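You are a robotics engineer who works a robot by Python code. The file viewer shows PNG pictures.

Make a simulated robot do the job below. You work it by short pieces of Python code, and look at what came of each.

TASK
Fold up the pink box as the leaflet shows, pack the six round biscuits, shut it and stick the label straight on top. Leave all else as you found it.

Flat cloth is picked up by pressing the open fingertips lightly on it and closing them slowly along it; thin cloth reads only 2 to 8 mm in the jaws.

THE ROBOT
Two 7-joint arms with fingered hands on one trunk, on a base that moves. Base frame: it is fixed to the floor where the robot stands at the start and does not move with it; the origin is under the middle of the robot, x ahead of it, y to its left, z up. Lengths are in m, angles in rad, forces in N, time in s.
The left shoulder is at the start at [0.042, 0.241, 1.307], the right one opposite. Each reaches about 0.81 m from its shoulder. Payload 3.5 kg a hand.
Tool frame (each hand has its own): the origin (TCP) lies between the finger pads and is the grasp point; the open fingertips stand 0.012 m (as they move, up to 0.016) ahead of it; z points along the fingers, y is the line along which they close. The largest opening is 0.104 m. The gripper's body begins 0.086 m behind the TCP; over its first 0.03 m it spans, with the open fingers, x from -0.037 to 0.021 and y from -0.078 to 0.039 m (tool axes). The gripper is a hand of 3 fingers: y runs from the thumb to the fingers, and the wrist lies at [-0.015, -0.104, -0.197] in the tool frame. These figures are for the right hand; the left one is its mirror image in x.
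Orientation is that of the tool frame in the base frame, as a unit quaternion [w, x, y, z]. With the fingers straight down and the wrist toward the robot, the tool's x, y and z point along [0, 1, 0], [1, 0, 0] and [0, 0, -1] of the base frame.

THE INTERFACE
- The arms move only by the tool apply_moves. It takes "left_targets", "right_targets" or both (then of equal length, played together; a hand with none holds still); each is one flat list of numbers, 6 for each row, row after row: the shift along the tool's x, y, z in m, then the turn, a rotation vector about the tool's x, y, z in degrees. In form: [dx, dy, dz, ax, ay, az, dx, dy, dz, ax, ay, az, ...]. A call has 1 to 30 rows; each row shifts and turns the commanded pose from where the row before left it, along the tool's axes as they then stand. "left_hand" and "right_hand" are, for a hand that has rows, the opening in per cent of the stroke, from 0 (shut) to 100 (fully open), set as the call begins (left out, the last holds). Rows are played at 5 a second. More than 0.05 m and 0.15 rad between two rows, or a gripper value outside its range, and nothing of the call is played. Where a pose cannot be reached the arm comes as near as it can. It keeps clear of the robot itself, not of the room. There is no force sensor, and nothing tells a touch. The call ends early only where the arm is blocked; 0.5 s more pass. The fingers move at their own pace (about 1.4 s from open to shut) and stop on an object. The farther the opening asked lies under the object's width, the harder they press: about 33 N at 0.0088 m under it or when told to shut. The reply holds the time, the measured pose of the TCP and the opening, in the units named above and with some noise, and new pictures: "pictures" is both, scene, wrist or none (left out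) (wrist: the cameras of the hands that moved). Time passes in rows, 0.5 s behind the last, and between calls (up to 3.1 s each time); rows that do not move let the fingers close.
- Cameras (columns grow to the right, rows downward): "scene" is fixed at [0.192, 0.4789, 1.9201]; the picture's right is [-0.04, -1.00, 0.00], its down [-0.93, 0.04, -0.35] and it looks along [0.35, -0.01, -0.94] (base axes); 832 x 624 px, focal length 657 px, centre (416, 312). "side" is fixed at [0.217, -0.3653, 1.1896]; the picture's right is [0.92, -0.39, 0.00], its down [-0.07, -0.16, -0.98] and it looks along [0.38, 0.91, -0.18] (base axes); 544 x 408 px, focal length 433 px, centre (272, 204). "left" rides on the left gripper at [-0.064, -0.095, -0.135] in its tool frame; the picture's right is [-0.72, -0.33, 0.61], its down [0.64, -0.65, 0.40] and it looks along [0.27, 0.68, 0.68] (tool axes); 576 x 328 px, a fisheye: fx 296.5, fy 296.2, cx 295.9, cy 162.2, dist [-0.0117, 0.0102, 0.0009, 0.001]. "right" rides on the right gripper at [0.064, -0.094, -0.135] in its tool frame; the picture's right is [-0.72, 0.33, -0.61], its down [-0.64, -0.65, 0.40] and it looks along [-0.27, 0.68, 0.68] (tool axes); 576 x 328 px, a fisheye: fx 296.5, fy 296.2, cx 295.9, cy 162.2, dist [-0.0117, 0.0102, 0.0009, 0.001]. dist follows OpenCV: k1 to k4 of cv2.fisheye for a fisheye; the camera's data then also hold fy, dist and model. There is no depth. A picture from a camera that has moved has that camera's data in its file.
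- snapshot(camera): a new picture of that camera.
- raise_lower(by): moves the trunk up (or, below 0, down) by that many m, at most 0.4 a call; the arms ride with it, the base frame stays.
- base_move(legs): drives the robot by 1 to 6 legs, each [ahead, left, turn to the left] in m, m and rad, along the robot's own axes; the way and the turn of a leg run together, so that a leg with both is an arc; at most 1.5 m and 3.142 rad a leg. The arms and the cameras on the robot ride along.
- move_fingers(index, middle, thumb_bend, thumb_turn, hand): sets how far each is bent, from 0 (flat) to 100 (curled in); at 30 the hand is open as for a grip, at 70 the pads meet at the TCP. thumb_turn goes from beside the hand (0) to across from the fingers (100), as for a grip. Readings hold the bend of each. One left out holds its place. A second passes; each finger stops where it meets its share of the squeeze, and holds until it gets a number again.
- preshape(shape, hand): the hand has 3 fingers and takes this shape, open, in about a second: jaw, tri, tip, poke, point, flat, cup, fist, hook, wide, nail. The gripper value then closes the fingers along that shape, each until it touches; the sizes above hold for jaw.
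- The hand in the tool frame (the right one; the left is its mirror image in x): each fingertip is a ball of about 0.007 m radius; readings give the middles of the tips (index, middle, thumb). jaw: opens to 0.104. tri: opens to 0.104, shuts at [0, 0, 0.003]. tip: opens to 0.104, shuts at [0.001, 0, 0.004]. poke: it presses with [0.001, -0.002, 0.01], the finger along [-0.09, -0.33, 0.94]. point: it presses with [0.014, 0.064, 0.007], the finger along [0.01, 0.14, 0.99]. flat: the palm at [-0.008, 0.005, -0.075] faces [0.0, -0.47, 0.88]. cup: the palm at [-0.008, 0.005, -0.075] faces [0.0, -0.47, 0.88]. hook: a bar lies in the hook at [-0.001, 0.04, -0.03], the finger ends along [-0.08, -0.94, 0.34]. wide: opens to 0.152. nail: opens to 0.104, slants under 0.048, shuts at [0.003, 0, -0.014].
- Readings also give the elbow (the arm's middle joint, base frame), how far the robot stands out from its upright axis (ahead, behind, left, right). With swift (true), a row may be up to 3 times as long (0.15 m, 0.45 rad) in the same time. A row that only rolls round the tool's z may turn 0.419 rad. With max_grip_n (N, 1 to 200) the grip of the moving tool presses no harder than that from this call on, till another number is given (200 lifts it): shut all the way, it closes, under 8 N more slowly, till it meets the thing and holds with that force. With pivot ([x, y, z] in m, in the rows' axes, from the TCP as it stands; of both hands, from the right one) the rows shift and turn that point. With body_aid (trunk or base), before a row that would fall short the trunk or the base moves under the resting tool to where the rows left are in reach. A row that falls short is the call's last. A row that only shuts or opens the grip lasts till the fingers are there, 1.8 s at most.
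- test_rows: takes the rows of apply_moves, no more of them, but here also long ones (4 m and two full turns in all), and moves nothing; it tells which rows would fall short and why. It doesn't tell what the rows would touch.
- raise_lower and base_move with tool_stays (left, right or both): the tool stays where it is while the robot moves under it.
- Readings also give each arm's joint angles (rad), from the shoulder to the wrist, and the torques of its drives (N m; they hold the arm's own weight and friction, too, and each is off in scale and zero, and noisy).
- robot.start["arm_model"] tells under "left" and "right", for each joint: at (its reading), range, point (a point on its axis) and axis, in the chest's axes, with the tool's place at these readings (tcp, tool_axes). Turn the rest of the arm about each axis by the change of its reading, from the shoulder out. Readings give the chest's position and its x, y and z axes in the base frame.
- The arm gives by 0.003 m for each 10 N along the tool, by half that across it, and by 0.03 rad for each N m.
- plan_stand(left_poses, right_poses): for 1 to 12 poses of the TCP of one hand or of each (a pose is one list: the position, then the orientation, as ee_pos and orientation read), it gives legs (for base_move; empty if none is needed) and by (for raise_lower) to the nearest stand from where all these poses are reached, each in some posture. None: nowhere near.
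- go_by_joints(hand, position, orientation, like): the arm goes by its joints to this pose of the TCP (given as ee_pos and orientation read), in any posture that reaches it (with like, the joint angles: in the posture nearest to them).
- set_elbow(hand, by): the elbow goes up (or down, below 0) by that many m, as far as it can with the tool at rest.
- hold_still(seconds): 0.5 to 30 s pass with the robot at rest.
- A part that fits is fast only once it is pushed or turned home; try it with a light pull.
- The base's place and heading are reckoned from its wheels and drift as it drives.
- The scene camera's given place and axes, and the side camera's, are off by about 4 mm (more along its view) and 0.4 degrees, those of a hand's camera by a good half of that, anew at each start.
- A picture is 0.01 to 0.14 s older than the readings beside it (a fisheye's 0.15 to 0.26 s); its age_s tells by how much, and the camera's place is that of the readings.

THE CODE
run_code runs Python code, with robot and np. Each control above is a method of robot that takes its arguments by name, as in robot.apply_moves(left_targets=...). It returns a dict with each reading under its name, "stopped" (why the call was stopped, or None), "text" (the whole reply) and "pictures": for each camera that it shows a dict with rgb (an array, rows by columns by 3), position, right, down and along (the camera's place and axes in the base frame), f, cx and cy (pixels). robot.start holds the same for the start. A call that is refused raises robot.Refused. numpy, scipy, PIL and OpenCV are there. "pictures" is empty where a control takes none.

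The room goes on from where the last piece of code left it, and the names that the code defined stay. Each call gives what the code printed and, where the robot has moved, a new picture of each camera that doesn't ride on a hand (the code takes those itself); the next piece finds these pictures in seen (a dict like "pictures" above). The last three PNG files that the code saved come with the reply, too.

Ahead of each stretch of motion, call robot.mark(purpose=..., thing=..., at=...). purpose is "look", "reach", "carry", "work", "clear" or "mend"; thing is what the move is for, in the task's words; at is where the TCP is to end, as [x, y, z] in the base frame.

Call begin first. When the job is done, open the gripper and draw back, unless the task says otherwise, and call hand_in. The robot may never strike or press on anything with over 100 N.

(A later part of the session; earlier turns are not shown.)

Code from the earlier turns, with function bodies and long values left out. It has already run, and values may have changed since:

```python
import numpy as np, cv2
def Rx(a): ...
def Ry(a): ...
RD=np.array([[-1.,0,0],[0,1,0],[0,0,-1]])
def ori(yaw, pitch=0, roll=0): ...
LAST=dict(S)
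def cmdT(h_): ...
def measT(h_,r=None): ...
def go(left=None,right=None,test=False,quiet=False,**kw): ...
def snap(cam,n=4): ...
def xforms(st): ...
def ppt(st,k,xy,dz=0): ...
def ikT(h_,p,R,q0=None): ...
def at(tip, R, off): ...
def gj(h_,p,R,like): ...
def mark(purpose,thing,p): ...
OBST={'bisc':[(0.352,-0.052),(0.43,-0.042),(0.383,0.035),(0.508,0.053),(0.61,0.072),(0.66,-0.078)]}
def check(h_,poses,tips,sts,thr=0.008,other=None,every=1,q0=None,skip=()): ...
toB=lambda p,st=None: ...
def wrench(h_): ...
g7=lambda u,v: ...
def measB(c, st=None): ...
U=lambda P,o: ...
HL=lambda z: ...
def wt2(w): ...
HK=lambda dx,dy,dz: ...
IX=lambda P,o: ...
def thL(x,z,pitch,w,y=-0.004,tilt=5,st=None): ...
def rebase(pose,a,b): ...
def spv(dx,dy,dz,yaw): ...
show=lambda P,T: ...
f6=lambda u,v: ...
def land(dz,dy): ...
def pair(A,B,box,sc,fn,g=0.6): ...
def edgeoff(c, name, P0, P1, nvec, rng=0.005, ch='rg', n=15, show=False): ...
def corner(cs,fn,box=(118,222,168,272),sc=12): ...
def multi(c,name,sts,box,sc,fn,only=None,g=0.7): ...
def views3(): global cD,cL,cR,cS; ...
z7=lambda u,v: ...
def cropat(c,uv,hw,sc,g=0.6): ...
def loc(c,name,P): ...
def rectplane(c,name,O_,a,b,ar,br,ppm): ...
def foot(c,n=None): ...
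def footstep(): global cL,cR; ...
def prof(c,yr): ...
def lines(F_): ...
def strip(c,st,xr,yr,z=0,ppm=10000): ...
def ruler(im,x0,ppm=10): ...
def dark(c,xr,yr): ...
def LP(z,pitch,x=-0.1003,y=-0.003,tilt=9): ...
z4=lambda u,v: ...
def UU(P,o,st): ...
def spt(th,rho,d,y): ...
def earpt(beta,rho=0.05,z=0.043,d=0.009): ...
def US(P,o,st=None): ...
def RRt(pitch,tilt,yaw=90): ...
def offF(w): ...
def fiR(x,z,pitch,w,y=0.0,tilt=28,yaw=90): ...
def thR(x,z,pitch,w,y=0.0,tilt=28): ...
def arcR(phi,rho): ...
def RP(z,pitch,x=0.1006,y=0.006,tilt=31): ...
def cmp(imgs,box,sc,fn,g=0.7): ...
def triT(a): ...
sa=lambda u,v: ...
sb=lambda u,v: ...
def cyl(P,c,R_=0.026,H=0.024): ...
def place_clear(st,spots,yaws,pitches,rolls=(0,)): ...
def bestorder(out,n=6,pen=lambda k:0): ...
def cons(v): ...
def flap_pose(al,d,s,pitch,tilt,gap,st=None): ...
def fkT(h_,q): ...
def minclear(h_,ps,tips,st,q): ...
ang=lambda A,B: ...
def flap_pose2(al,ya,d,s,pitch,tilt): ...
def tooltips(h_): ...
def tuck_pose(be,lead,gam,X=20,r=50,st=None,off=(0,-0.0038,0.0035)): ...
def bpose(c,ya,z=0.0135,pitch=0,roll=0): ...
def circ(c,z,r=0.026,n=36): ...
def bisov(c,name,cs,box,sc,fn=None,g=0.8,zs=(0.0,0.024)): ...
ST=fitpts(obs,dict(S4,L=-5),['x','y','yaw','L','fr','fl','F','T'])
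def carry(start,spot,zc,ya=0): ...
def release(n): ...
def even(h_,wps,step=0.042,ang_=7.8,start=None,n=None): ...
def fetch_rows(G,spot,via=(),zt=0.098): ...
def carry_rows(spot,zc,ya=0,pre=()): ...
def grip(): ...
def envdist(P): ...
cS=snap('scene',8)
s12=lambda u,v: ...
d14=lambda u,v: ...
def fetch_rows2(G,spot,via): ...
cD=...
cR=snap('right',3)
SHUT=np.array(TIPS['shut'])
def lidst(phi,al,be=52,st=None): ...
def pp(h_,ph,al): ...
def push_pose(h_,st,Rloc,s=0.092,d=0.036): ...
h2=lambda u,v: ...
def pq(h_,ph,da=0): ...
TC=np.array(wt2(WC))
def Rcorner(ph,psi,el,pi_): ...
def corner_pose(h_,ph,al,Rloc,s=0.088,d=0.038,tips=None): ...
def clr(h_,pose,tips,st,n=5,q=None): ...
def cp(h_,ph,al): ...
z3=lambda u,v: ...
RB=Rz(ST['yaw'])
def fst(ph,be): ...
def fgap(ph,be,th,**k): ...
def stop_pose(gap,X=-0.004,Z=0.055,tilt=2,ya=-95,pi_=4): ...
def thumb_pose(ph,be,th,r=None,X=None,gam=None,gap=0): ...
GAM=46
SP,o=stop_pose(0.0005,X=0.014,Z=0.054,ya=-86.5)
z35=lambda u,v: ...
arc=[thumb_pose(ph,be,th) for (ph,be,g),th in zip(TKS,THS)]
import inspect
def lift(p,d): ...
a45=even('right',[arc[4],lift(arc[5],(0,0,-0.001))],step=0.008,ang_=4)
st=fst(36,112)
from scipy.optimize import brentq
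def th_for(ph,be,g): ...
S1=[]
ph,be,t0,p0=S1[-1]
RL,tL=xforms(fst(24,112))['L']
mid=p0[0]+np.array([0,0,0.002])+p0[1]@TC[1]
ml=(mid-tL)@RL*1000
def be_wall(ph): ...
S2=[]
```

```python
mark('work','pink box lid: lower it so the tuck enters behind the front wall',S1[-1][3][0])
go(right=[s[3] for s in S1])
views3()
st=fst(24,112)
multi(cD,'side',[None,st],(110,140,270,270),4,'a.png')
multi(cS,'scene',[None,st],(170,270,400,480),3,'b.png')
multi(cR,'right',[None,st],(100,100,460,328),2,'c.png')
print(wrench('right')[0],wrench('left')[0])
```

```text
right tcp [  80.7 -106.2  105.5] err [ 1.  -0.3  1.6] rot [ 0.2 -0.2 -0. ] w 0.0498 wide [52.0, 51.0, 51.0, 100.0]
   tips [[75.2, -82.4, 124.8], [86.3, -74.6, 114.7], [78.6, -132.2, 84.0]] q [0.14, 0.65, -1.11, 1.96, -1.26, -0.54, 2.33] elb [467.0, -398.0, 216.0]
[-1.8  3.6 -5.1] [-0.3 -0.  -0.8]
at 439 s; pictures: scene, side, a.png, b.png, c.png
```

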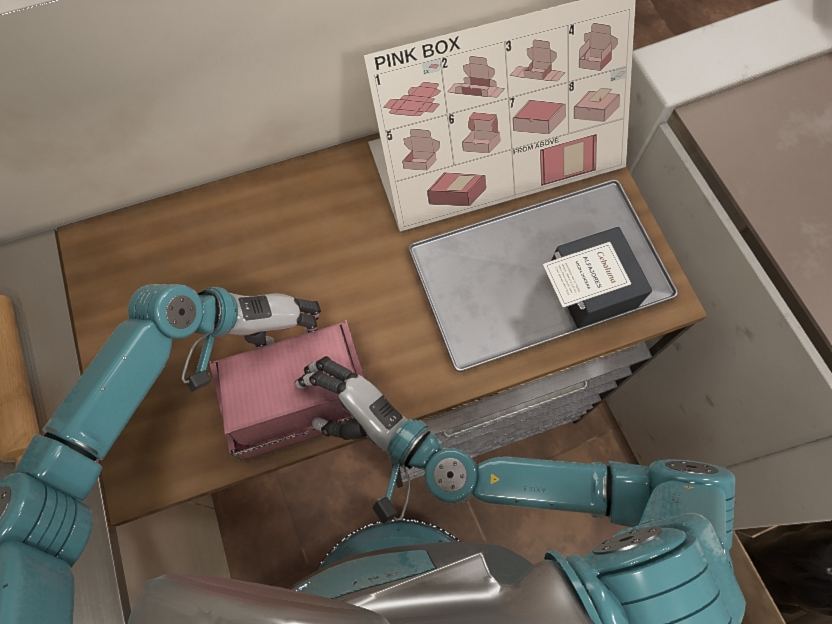

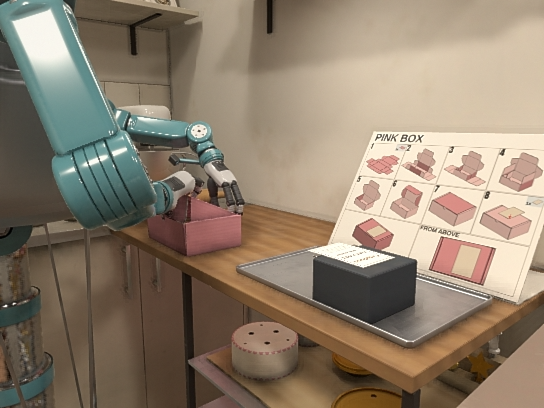

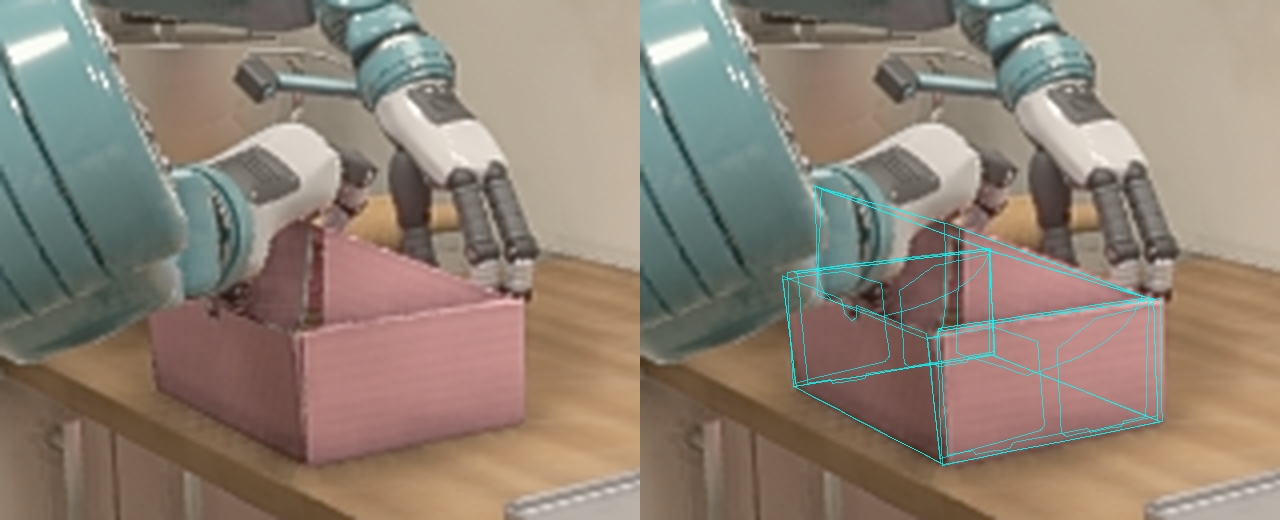

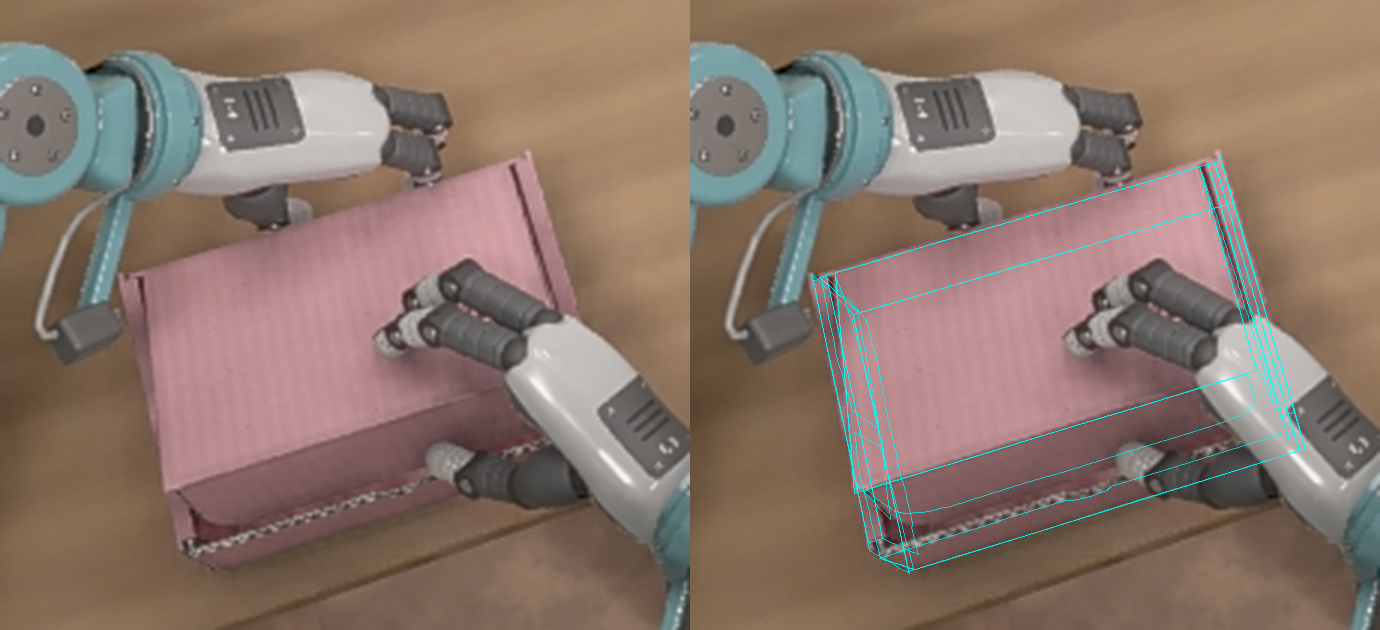

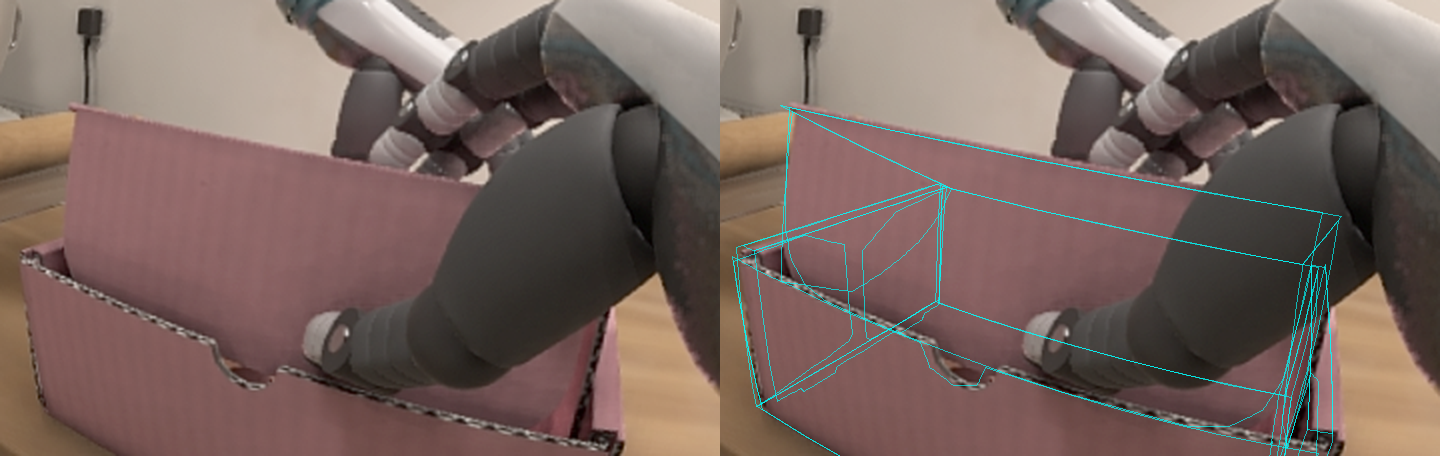

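```python
S2=[]
for ph,t in((21,30),(17,22),(12,14),(7,7),(3,2),(0,-1),(-1.5,-2)):
    R=RB@Rx(t)@Ry(GAM)@RD
    S2.append((ph,100 if ph>5 else 90,t,lift(at(ppt(fst(ph,90),'L',ml[:2],ml[2]),R,TC[1]),(0,0,-0.002))))
ST['y']+=2.3
check('right',[s[3] for s in S2],TC,[fst(s[0],s[1]) for s in S2],0.008,other=('left',SP,TC))
mark('work','pink box lid: press it shut',S2[-1][3][0])
go(right=[s[3] for s in S2])
views3()
st=fst(0,90)
multi(cD,'side',[None,st],(110,140,270,270),4,'a.png')
multi(cS,'scene',[None,st],(170,270,400,480),3,'b.png')
multi(cR,'right',[None,st],(60,100,460,328),2,'c.png')
print(wrench('right')[0],wrench('left')[0])
```

```text
0   F/thumb3 4, L/middle3 -5, T/thumb3 -1, torso/wrist -5
1   F/thumb3 7, L/middle3 -5, T/thumb3 5, torso/wrist 2
2   L/middle3 -4
3   L/middle3 -4
4   L/middle3 -4
5   L/middle3 -4
6  [0.1, 0.5, -0.8, 2.1, 0.2, -0.8, 1.3] F/thumb3 8, L/middle3 -4
right tcp [  81.2 -113.8   91.4] err [1.8 1.  4.3] rot [ 0.2 -0.   0.2] w 0.0473 wide [52.0, 54.0, 50.0, 100.0]
   tips [[75.9, -83.1, 92.3], [87.6, -84.8, 80.4], [78.0, -144.9, 90.4]] q [0.54, 0.74, -1.32, 2.1, -0.02, -0.74, 1.95] elb [490.0, -315.0, 264.0]
[-1.2 -0.5 -5.4] [ 0.5 -0.1 -1.5]
at 441 s; pictures: scene, side, a.png, b.png, c.png
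```

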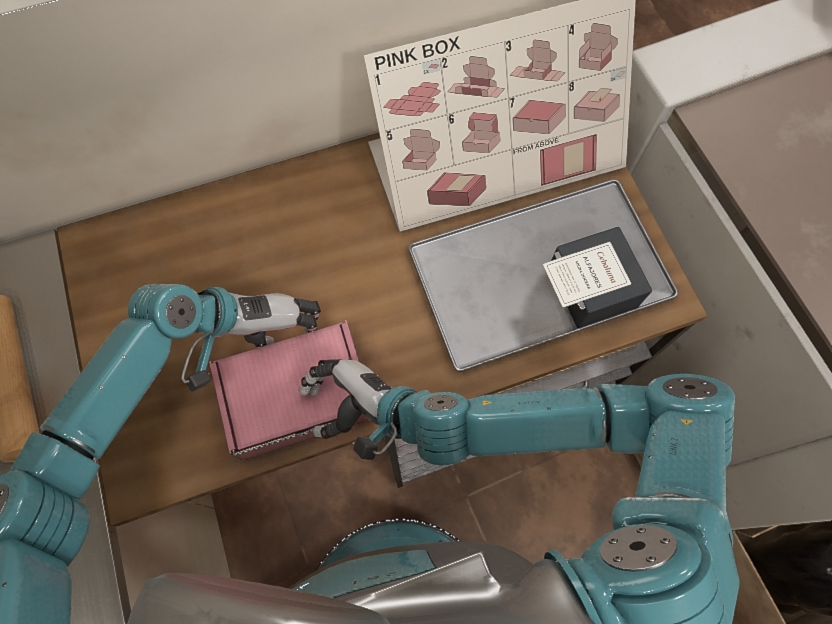

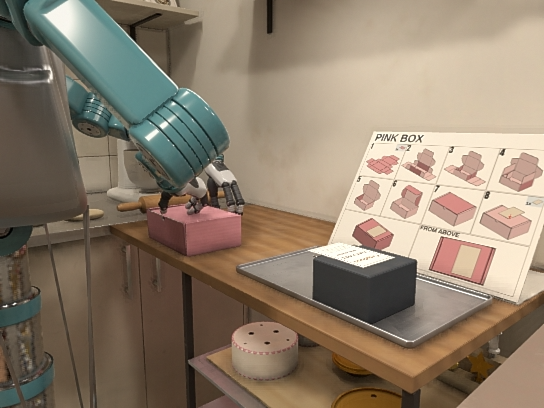

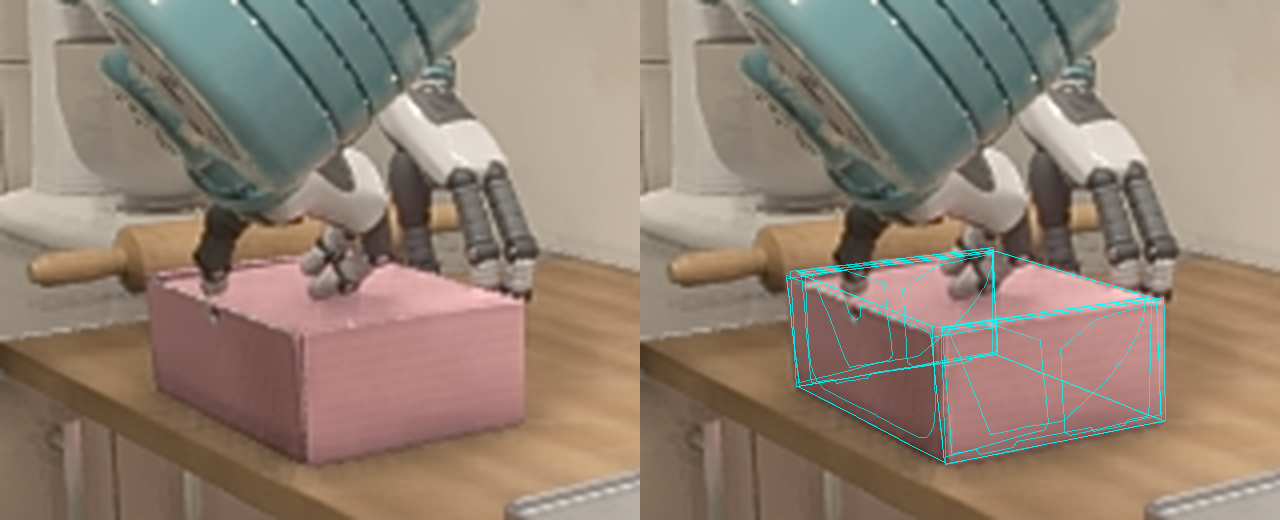

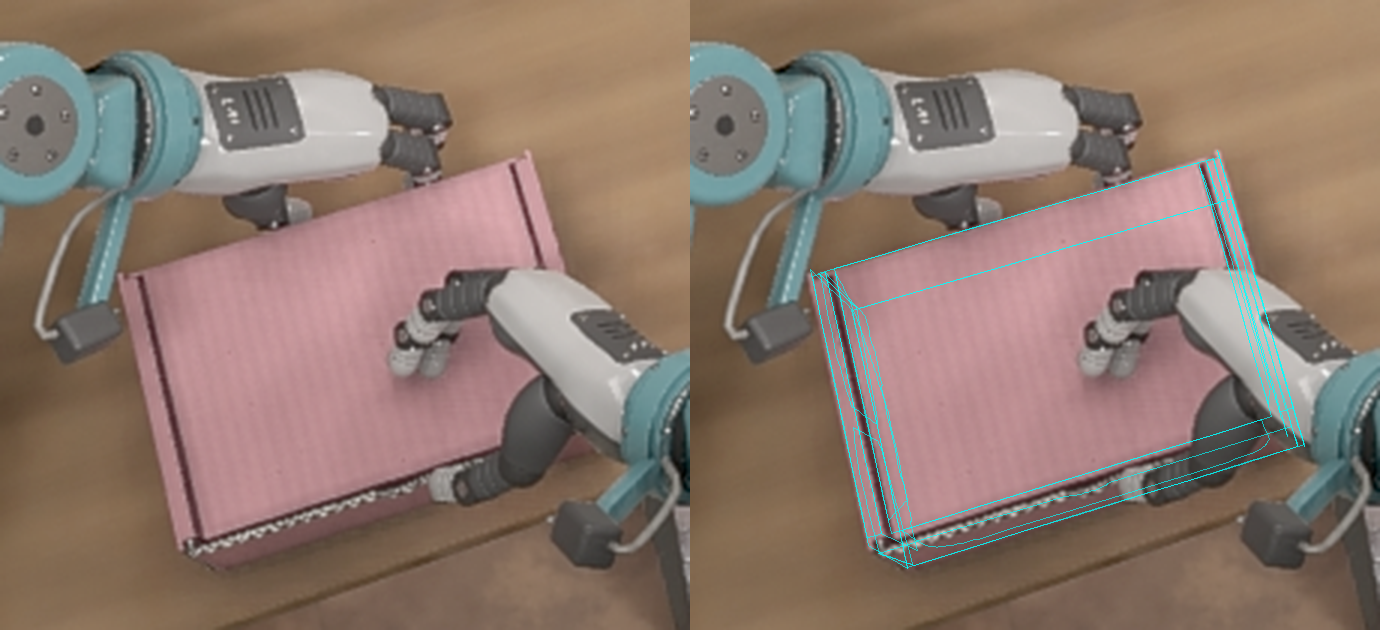

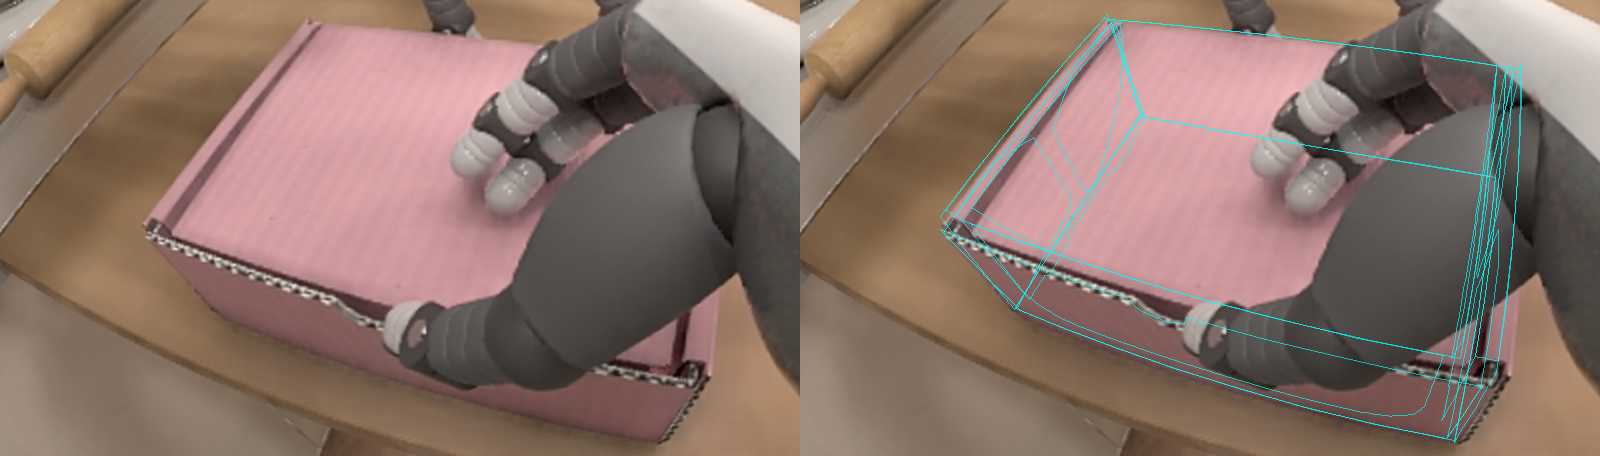

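```python
cS=snap('scene',12);cD=snap('side',12)
cmp([cS['rgb']],(390,10,640,230),5,'a.png',g=1)
cmp([cS['rgb']],(520,200,680,340),7,'b.png',g=0.8)
cmp([cD['rgb']],(290,120,544,330),5,'c.png',g=0.8)
```

```text
at 441 s; pictures: a.png, b.png, c.png
```

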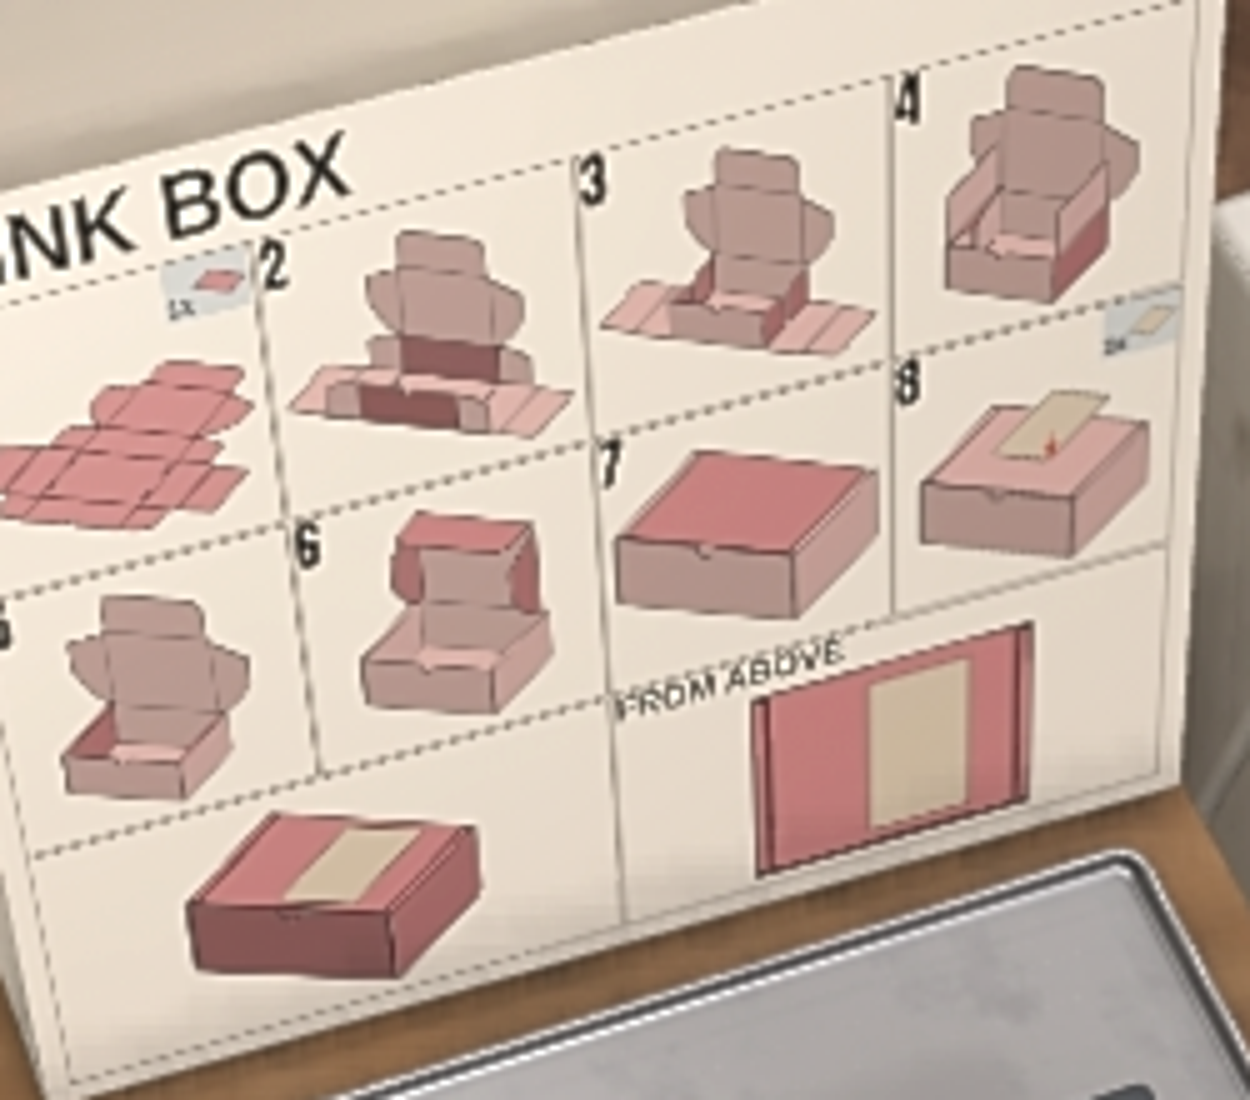

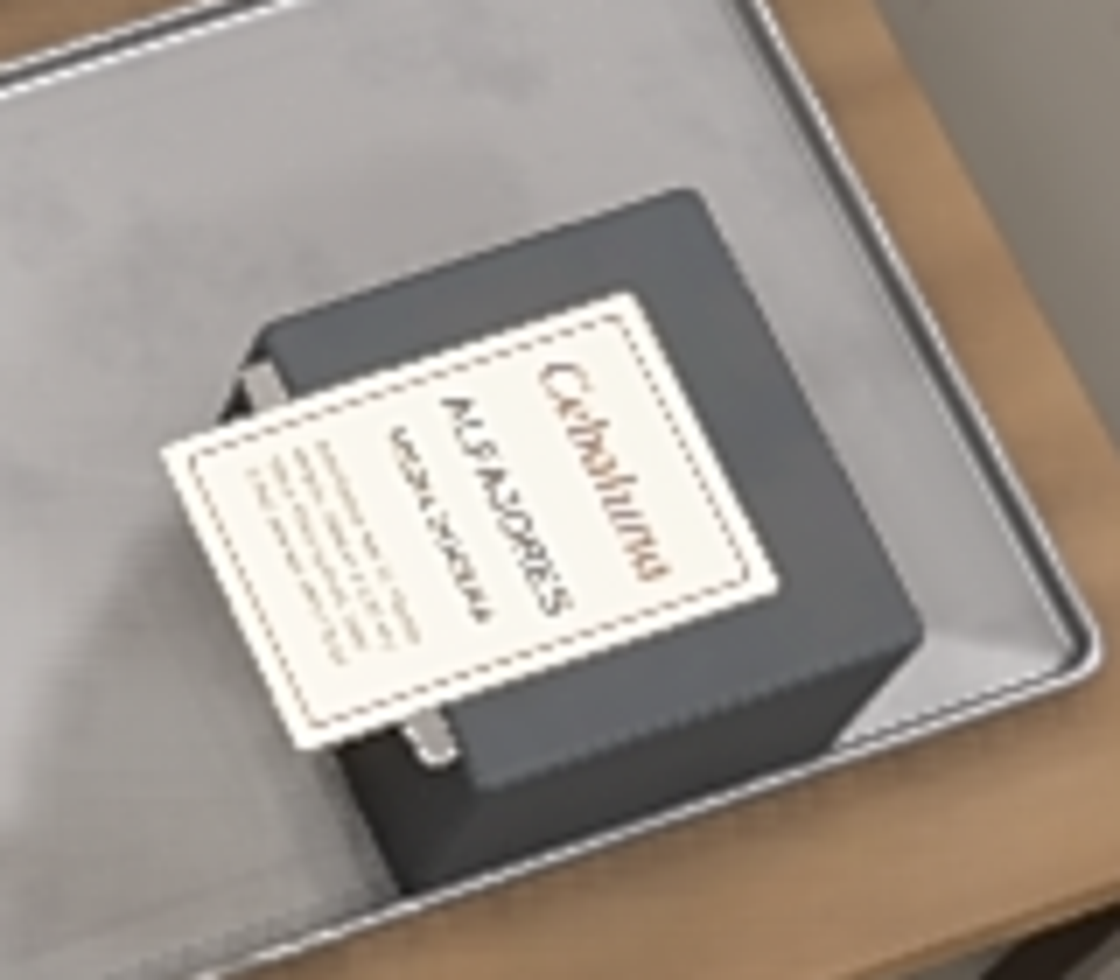

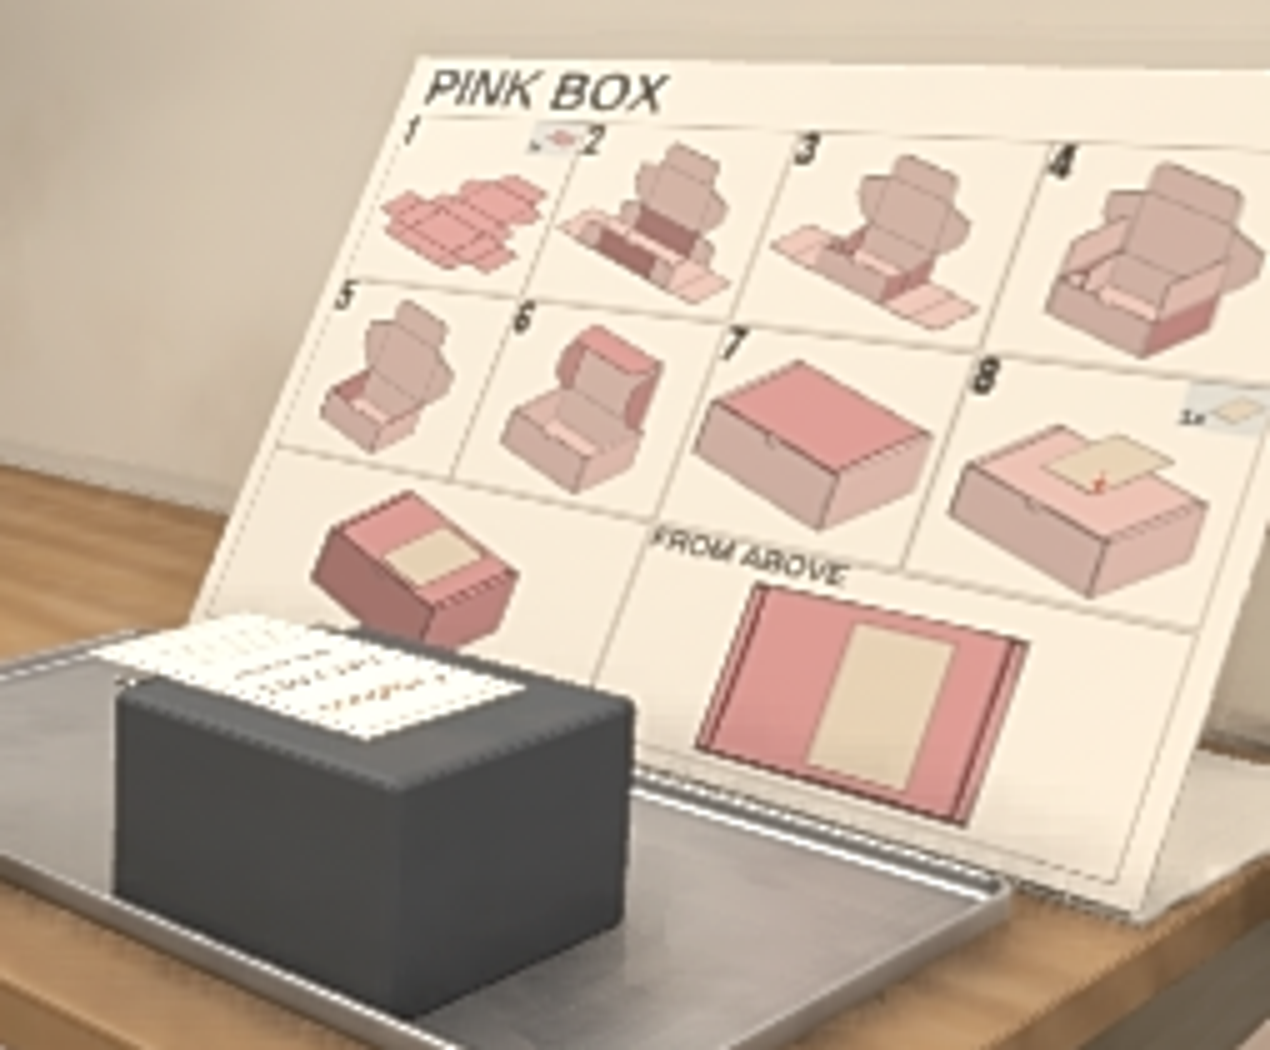

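```python
Hh=cv2.getPerspectiveTransform(np.float32([(757,583),(1030,641),(965,825),(695,747)]),np.float32([(-104,71),(104,71),(104,-71),(-104,-71)]))
print(cv2.perspectiveTransform(np.float32([[(854,623),(953,646),(906,790),(806,762)]]),Hh).round(1))
Hh=cv2.getPerspectiveTransform(np.float32([(752,701),(1033,621),(1028,799),(758,877)]),np.float32([(-104,71),(104,71),(104,-71),(-104,-71)]))
print(cv2.perspectiveTransform(np.float32([[(870,684),(968,656),(966,802),(871,830)]]),Hh).round(1))
print(RD, ori(0,0), sep='\n')
for j in robot.start['arm_model']['right']['joints'] if 'joints' in robot.start['arm_model']['right'] else [robot.start['arm_model']['right']]: print(j)
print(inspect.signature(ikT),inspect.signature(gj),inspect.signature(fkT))
print(SHUT,wt2(0.03),wt2(0.0))
```

```text
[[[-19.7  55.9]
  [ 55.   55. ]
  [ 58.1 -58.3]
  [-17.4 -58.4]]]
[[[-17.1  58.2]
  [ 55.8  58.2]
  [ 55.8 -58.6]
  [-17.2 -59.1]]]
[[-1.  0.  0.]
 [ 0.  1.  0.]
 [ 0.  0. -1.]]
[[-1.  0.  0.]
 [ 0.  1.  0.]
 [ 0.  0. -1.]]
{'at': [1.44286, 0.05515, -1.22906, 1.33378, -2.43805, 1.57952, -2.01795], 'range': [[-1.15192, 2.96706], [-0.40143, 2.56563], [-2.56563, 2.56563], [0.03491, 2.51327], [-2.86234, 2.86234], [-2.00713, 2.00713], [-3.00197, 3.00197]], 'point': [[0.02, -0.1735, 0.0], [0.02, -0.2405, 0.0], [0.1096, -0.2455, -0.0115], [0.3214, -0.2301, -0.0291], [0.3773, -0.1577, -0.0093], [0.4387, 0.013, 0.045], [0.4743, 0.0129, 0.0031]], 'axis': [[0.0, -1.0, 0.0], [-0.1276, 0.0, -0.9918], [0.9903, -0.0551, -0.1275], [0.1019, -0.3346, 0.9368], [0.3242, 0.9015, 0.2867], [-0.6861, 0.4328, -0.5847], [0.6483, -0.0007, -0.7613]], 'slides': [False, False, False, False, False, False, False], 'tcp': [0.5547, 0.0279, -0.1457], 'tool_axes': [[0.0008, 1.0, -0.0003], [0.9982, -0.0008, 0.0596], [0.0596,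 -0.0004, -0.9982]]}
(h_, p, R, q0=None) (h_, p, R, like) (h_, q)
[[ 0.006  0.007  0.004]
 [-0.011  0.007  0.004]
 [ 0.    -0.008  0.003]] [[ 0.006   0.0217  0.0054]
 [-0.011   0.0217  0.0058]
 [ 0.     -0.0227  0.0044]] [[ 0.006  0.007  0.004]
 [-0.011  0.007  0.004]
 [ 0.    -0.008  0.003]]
at 441 s; pictures: none, as the robot has not moved
```

```python
def Rpinch(a,down=3.8):
    z=np.array([np.cos(np.radians(a)),np.sin(np.radians(a)),0]);y=np.array([0,0,-1.]);R=np.c_[np.cross(y,z),y,z]
    return R@Rx(-down)
print(Rpinch(45).round(3))
RNG=np.array(robot.start['arm_model']['right']['range'])
def sols(h_,p,R,n=40,seed=0):
    rg=np.random.default_rng(seed);out=[];Rr=np.array(robot.start['arm_model'][h_]['range'])
    for i in range(n):
        q0=rg.uniform(Rr[:,0]*0.8,Rr[:,1]*0.8);q,e,pts=ikT(h_,p,R,q0)
        if e<0.002: out.append((np.array(q),np.array(pts)))
    return out
for a in (25,35,45,55):
    for nm,p,R in(('pick',np.array([0.490,-0.06,0.077]),Rpinch(a)),('place',np.array([0.087,-0.108,0.089]),Rx(-7)@Rpinch(a+88))):
        S=sols('right',p,R,25)
        print(a,nm,len(S),'wrist',np.round((p+R@[-0.015,-0.104,-0.197])*1000))
        for q,pts in S[:4]: print('    ',q.round(2),'elb',np.round(pts[3]*1000))
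```

```text
[[ 0.707 -0.047  0.706]
 [-0.707 -0.047  0.706]
 [ 0.    -0.998 -0.066]]
25 pick 13 wrist [ 312. -127.  194.]
     [ 0.05 -0.08  0.09  1.76  2.32  1.31  1.05] elb [ 284. -404.  169.]
     [ 0.05  0.16 -0.13  1.76 -0.65 -1.48 -1.89] elb [ 350. -403.  172.]
     [ 0.05 -0.12  0.13  1.76 -0.84 -1.28 -2.12] elb [ 272. -403.  170.]
     [ 0.05  0.19 -0.15  1.76 -0.63 -1.5  -1.87] elb [ 357. -402.  173.]
25 place 10 wrist [ 147. -273.  227.]
     [ 0.43  0.49 -1.37  2.13 -0.14 -1.3  -2.03] elb [ 423. -322.  215.]
     [-0.48 -0.36 -0.37  2.13 -0.21 -1.01  2.8 ] elb [ 188. -550.  213.]
     [ 0.59  0.51 -1.53  2.13 -0.11 -1.32 -1.88] elb [ 427. -289.  234.]
     [ 0.65  0.51 -1.59  2.13 -0.09 -1.32 -1.83] elb [ 427. -277.  243.]
35 pick 12 wrist [ 326. -157.  194.]
     [-0.05 -0.02  0.08  1.86  2.46  1.22  0.93] elb [ 302. -434.  166.]
     [-0.04  0.3  -0.19  1.86 -0.52 -1.42 -1.92] elb [ 391. -428.  179.]
     [-0.05 -0.1   0.15  1.86 -0.71 -1.16 -2.29] elb [ 279. -431.  167.]
     [-0.03  0.36 -0.24  1.86 -0.48 -1.44 -1.87] elb [ 404. -425.  183.]
35 place 9 wrist [ 178. -260.  225.]
     [ 0.57  0.61 -1.48  2.15 -0.02 -1.11 -2.06] elb [ 454. -299.  245.]
     [-0.41 -0.27 -0.31  2.15  0.03 -1.12  2.65] elb [ 217. -536.  197.]
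     [ 0.7   0.61 -1.61  2.15 -0.02 -1.11 -1.93] elb [ 455. -275.  262.]
     [ 0.73  0.61 -1.65  2.15 -0.02 -1.11 -1.9 ] elb [ 455. -269.  266.]
45 pick 9 wrist [ 345. -184.  194.]
     [-0.11  0.48 -0.25  1.94 -0.38 -1.33 -1.9 ] elb [ 439. -447.  197.]
     [-0.08  0.57 -0.33  1.94 -0.34 -1.36 -1.81] elb [ 460. -439.  209.]
     [ 0.    0.72 -0.51  1.94 -0.26 -1.41 -1.64] elb [ 493. -418.  232.]
     [ 0.53  1.01 -1.26  1.94 -0.02 -1.48 -1.17] elb [ 545. -341.  311.]
45 place 10 wrist [ 205. -242.  223.]
     [ 0.72  0.7  -1.59  2.14  0.09 -0.9  -2.11] elb [ 478. -279.  277.]
     [-0.33 -0.17 -0.26  2.14  0.25 -1.23  2.52] elb [ 246. -516.  183.]
     [ 0.82  0.7  -1.71  2.14  0.07 -0.89 -2.01] elb [ 476. -262.  291.]
     [ 0.83  0.7  -1.71  2.14  0.07 -0.89 -2.  ] elb [ 476. -261.  292.]
55 pick 10 wrist [ 369. -207.  194.]
     [-0.23  0.46 -0.12  1.99  2.84  1.13  1.03] elb [ 435. -479.  199.]
     [-0.17  0.68 -0.31  1.99 -0.26 -1.2  -1.86] elb [ 488. -458.  228.]
     [ 0.05  0.95 -0.7   1.99 -0.18 -1.28 -1.52] elb [ 540. -411.  279.]
     [ 0.54  1.11 -1.35  1.99 -0.09 -1.32 -1.19] elb [ 563. -353.  334.]
55 place 17 wrist [ 229. -219.  220.]
     [ 0.91  0.76 -1.75  2.1   0.21 -0.66 -2.18] elb [ 491. -257.  313.]
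     [-0.24 -0.07 -0.22  2.1   0.46 -1.31  2.43] elb [ 278. -491.  172.]
     [-0.05  0.37 -0.57  2.1  -2.61  1.06 -0.23] elb [ 400. -437.  182.]
     [-0.05  0.38 -0.58  2.1  -2.61  1.06 -0.22] elb [ 402. -436.  182.]
at 441 s; pictures: none, as the robot has not moved
```

```python
from scipy.interpolate import CubicSpline
OBST['bisc']=[]
A_=35
RP=Rpinch(A_)
PK=at(np.array([0.4895,-0.060,0.077]),RP,np.array([0,0,0.0035]))
PRE=(PK[0]-0.055*RP[:,2]+np.array([0,0,0.0]),RP)
qn=np.array(LAST['right_joint angles'])
qPRE,e,pts=ikT('right',PRE[0],PRE[1],np.array([0.0,0.5,-0.4,1.95,-0.4,-1.4,-1.8]));print(np.round(qPRE,2),e,np.round(pts[3]*1000))
c0=cmdT('right')
UP=(c0[0]+np.array([0.012,0,0.04]),c0[1])
qUP,e,_=ikT('right',UP[0],UP[1],qn);print(np.round(qUP,2))
print(type(fkT('right',qn)),len(fkT('right',qn)))
print(fkT('right',qn)[0],measT('right')[0])
for t in np.linspace(0,1,11):
    q=qUP+(qPRE-qUP)*t;f=fkT('right',q);print(round(t,1),np.round(f[0]*1000),clr('right',(f[0],f[1]),wt2(0.035),fst(0,90),3,q)[0])
```

```text
[-0.11  0.26 -0.3   1.98 -0.62 -1.52 -1.86] 4.547697621496026e-16 [ 375. -451.  175.]
[ 0.33  0.73 -1.01  2.22  0.19 -0.84  1.63]
<class 'tuple'> 2
[ 0.0802 -0.1137  0.0899] [ 0.0812 -0.1138  0.0914]
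0.0 [  91. -115.  127.] [(33, 'L', 'middle3'), (44, 'F', 'thumb3'), (44, 'T', 'thumb3')]
0.1 [113. -94. 113.] [(23, 'L', 'thumb3'), (26, 'T', 'thumb3'), (29, 'F', 'thumb3')]
0.2 [143. -74. 101.] [(8, 'Ir', 'thumb3'), (8, 'L', 'thumb3'), (8, 'Rr', 'thumb3')]
0.3 [179. -56.  91.] [(11, 'Or', 'index3'), (11, 'Rr', 'index3'), (12, 'Ir', 'index3')]
0.4 [219. -43.  86.] [(27, 'Or', 'index2'), (27, 'Rr', 'index2'), (33, 'Ir', 'index2')]
0.5 [262. -37.  83.] [(48, 'Or', 'index1'), (48, 'Rr', 'index1'), (54, 'Ir', 'index1')]
0.6 [305. -37.  83.] [(52, 'tray', 'index3'), (59, 'torso', 'forearm'), (64, 'table', 'index3')]
0.7 [345. -43.  84.] [(44, 'tray', 'index2'), (57, 'table', 'index2'), (57, 'torso', 'forearm')]
0.8 [382. -56.  85.] [(35, 'tray', 'index1'), (48, 'table', 'index1'), (56, 'torso', 'forearm')]
0.9 [414. -72.  85.] [(26, 'tray', 'index1'), (39, 'table', 'index1'), (55, 'label', 'thumb3')]
1.0 [442. -93.  81.] [(22, 'tray', 'index1'), (31, 'label', 'index3'), (34, 'table', 'index1')]
at 441 s; pictures: none, as the robot has not moved
```

```python
qP2,e,_=ikT('right',PRE[0],PRE[1],np.array([0.1,0.7,-0.6,1.95,-0.3,-1.5,-1.6]));print(np.round(qP2,2))
W=[UP]
for t in np.linspace(0,1,13)[1:]:
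    q=qUP+(qP2-qUP)*t;f=fkT('right',q);W.append((f[0]+np.array([0,0,0.055*np.sin(np.pi*t**0.8)]),f[1]))
W[-1]=PRE
RT_=even('right',W,step=0.04,ang_=8.2,start=UP)
print(len(RT_))
check('right',[UP]+RT_,wt2(0.035),fst(0,90),0.025,other=('left',SP,TC))
mark('clear','pink box lid: lift the finger off',UP[0])
go(right=[((c0[0]+UP[0])/2+np.array([-0.004,0,0]),c0[1]),UP])
views3()
st=fst(0,90)
multi(cD,'side',[None,st],(110,140,270,270),4,'a.png')
multi(cS,'scene',[None,st],(170,270,400,480),3,'b.png')
multi(cR,'right',[None,st],(60,100,460,328),2,'c.png')
```

```text
[-0.09  0.33 -0.36  1.98 -0.58 -1.56 -1.8 ]
24
0   
1   
2   
3   
4   
5   
6   
7   
8   
9   
10   
11   
12   
13   
14   
15   
16   
17   
18   
19   
20   
21   
22   
23   
24  [-0.1, 0.2, -0.3, 2.0, -0.6, -1.5, -1.9] tray/index1 22
right tcp [  92.4 -116.6  127.8] err [ 1.  -1.8  0.7] rot [ 0.  -0.2 -0.1] w 0.0478 wide [52.0, 51.0, 50.0, 100.0]
   tips [[87.3, -85.9, 128.5], [98.7, -85.6, 117.0], [89.0, -147.7, 126.8]] q [0.58, 0.81, -1.3, 2.22, 0.08, -0.81, 1.92] elb [505.0, -311.0, 279.0]
at 442 s; pictures: scene, side, a.png, b.png, c.png
```

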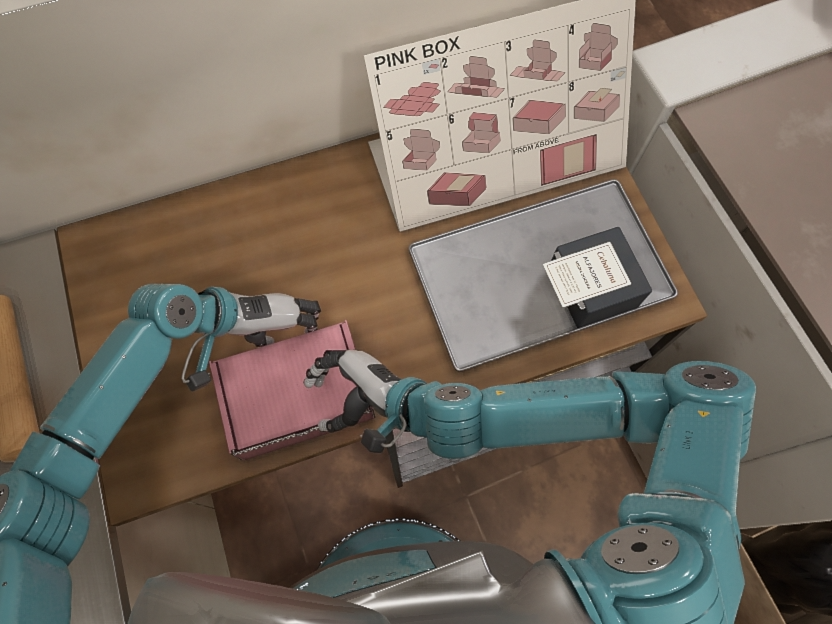

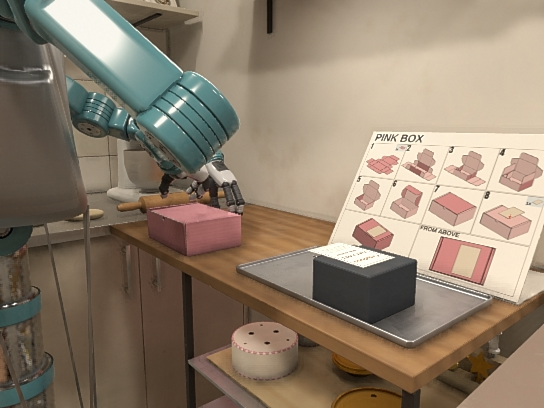

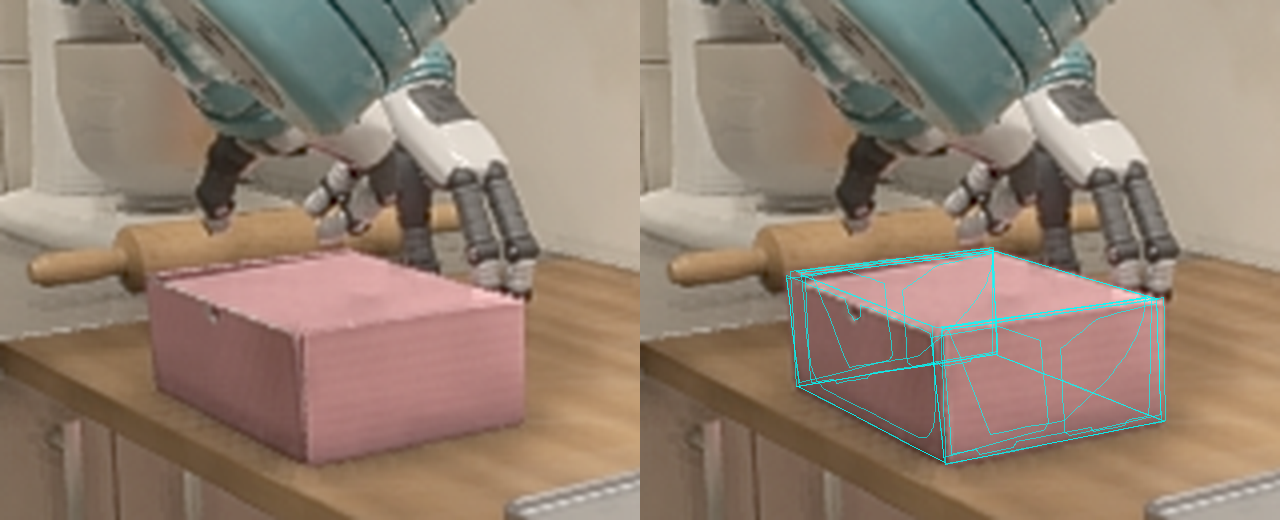

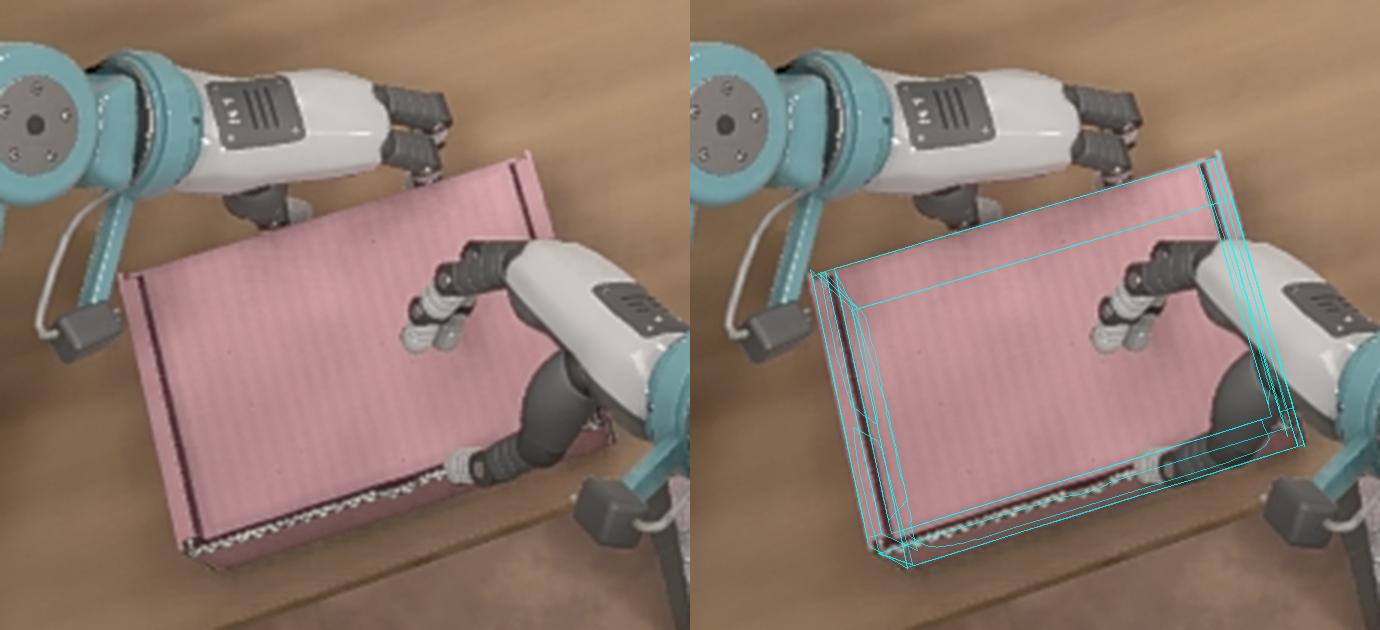

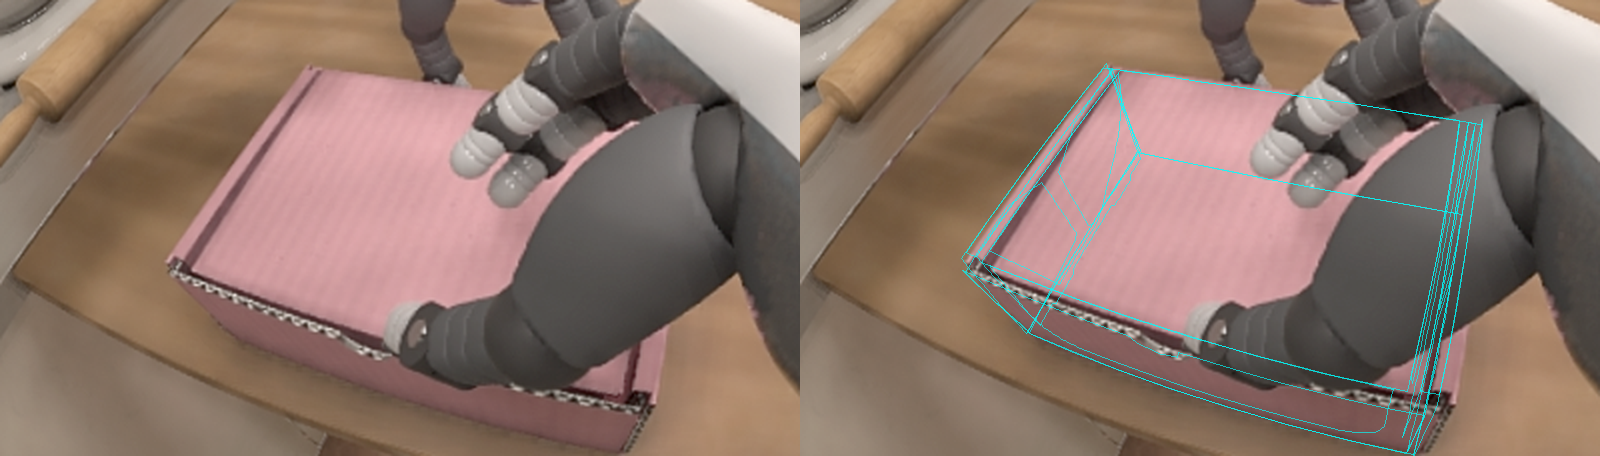

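```python
r=go(right=RT_,test=True)
```

```text
every row is in reach
right fingertips at the last pose, as now bent (base frame): [[0.519, 0.273, 0.963], [0.529, 0.286, 0.962], [0.525, 0.276, 1.025]]
at 442 s; pictures: scene, side
```

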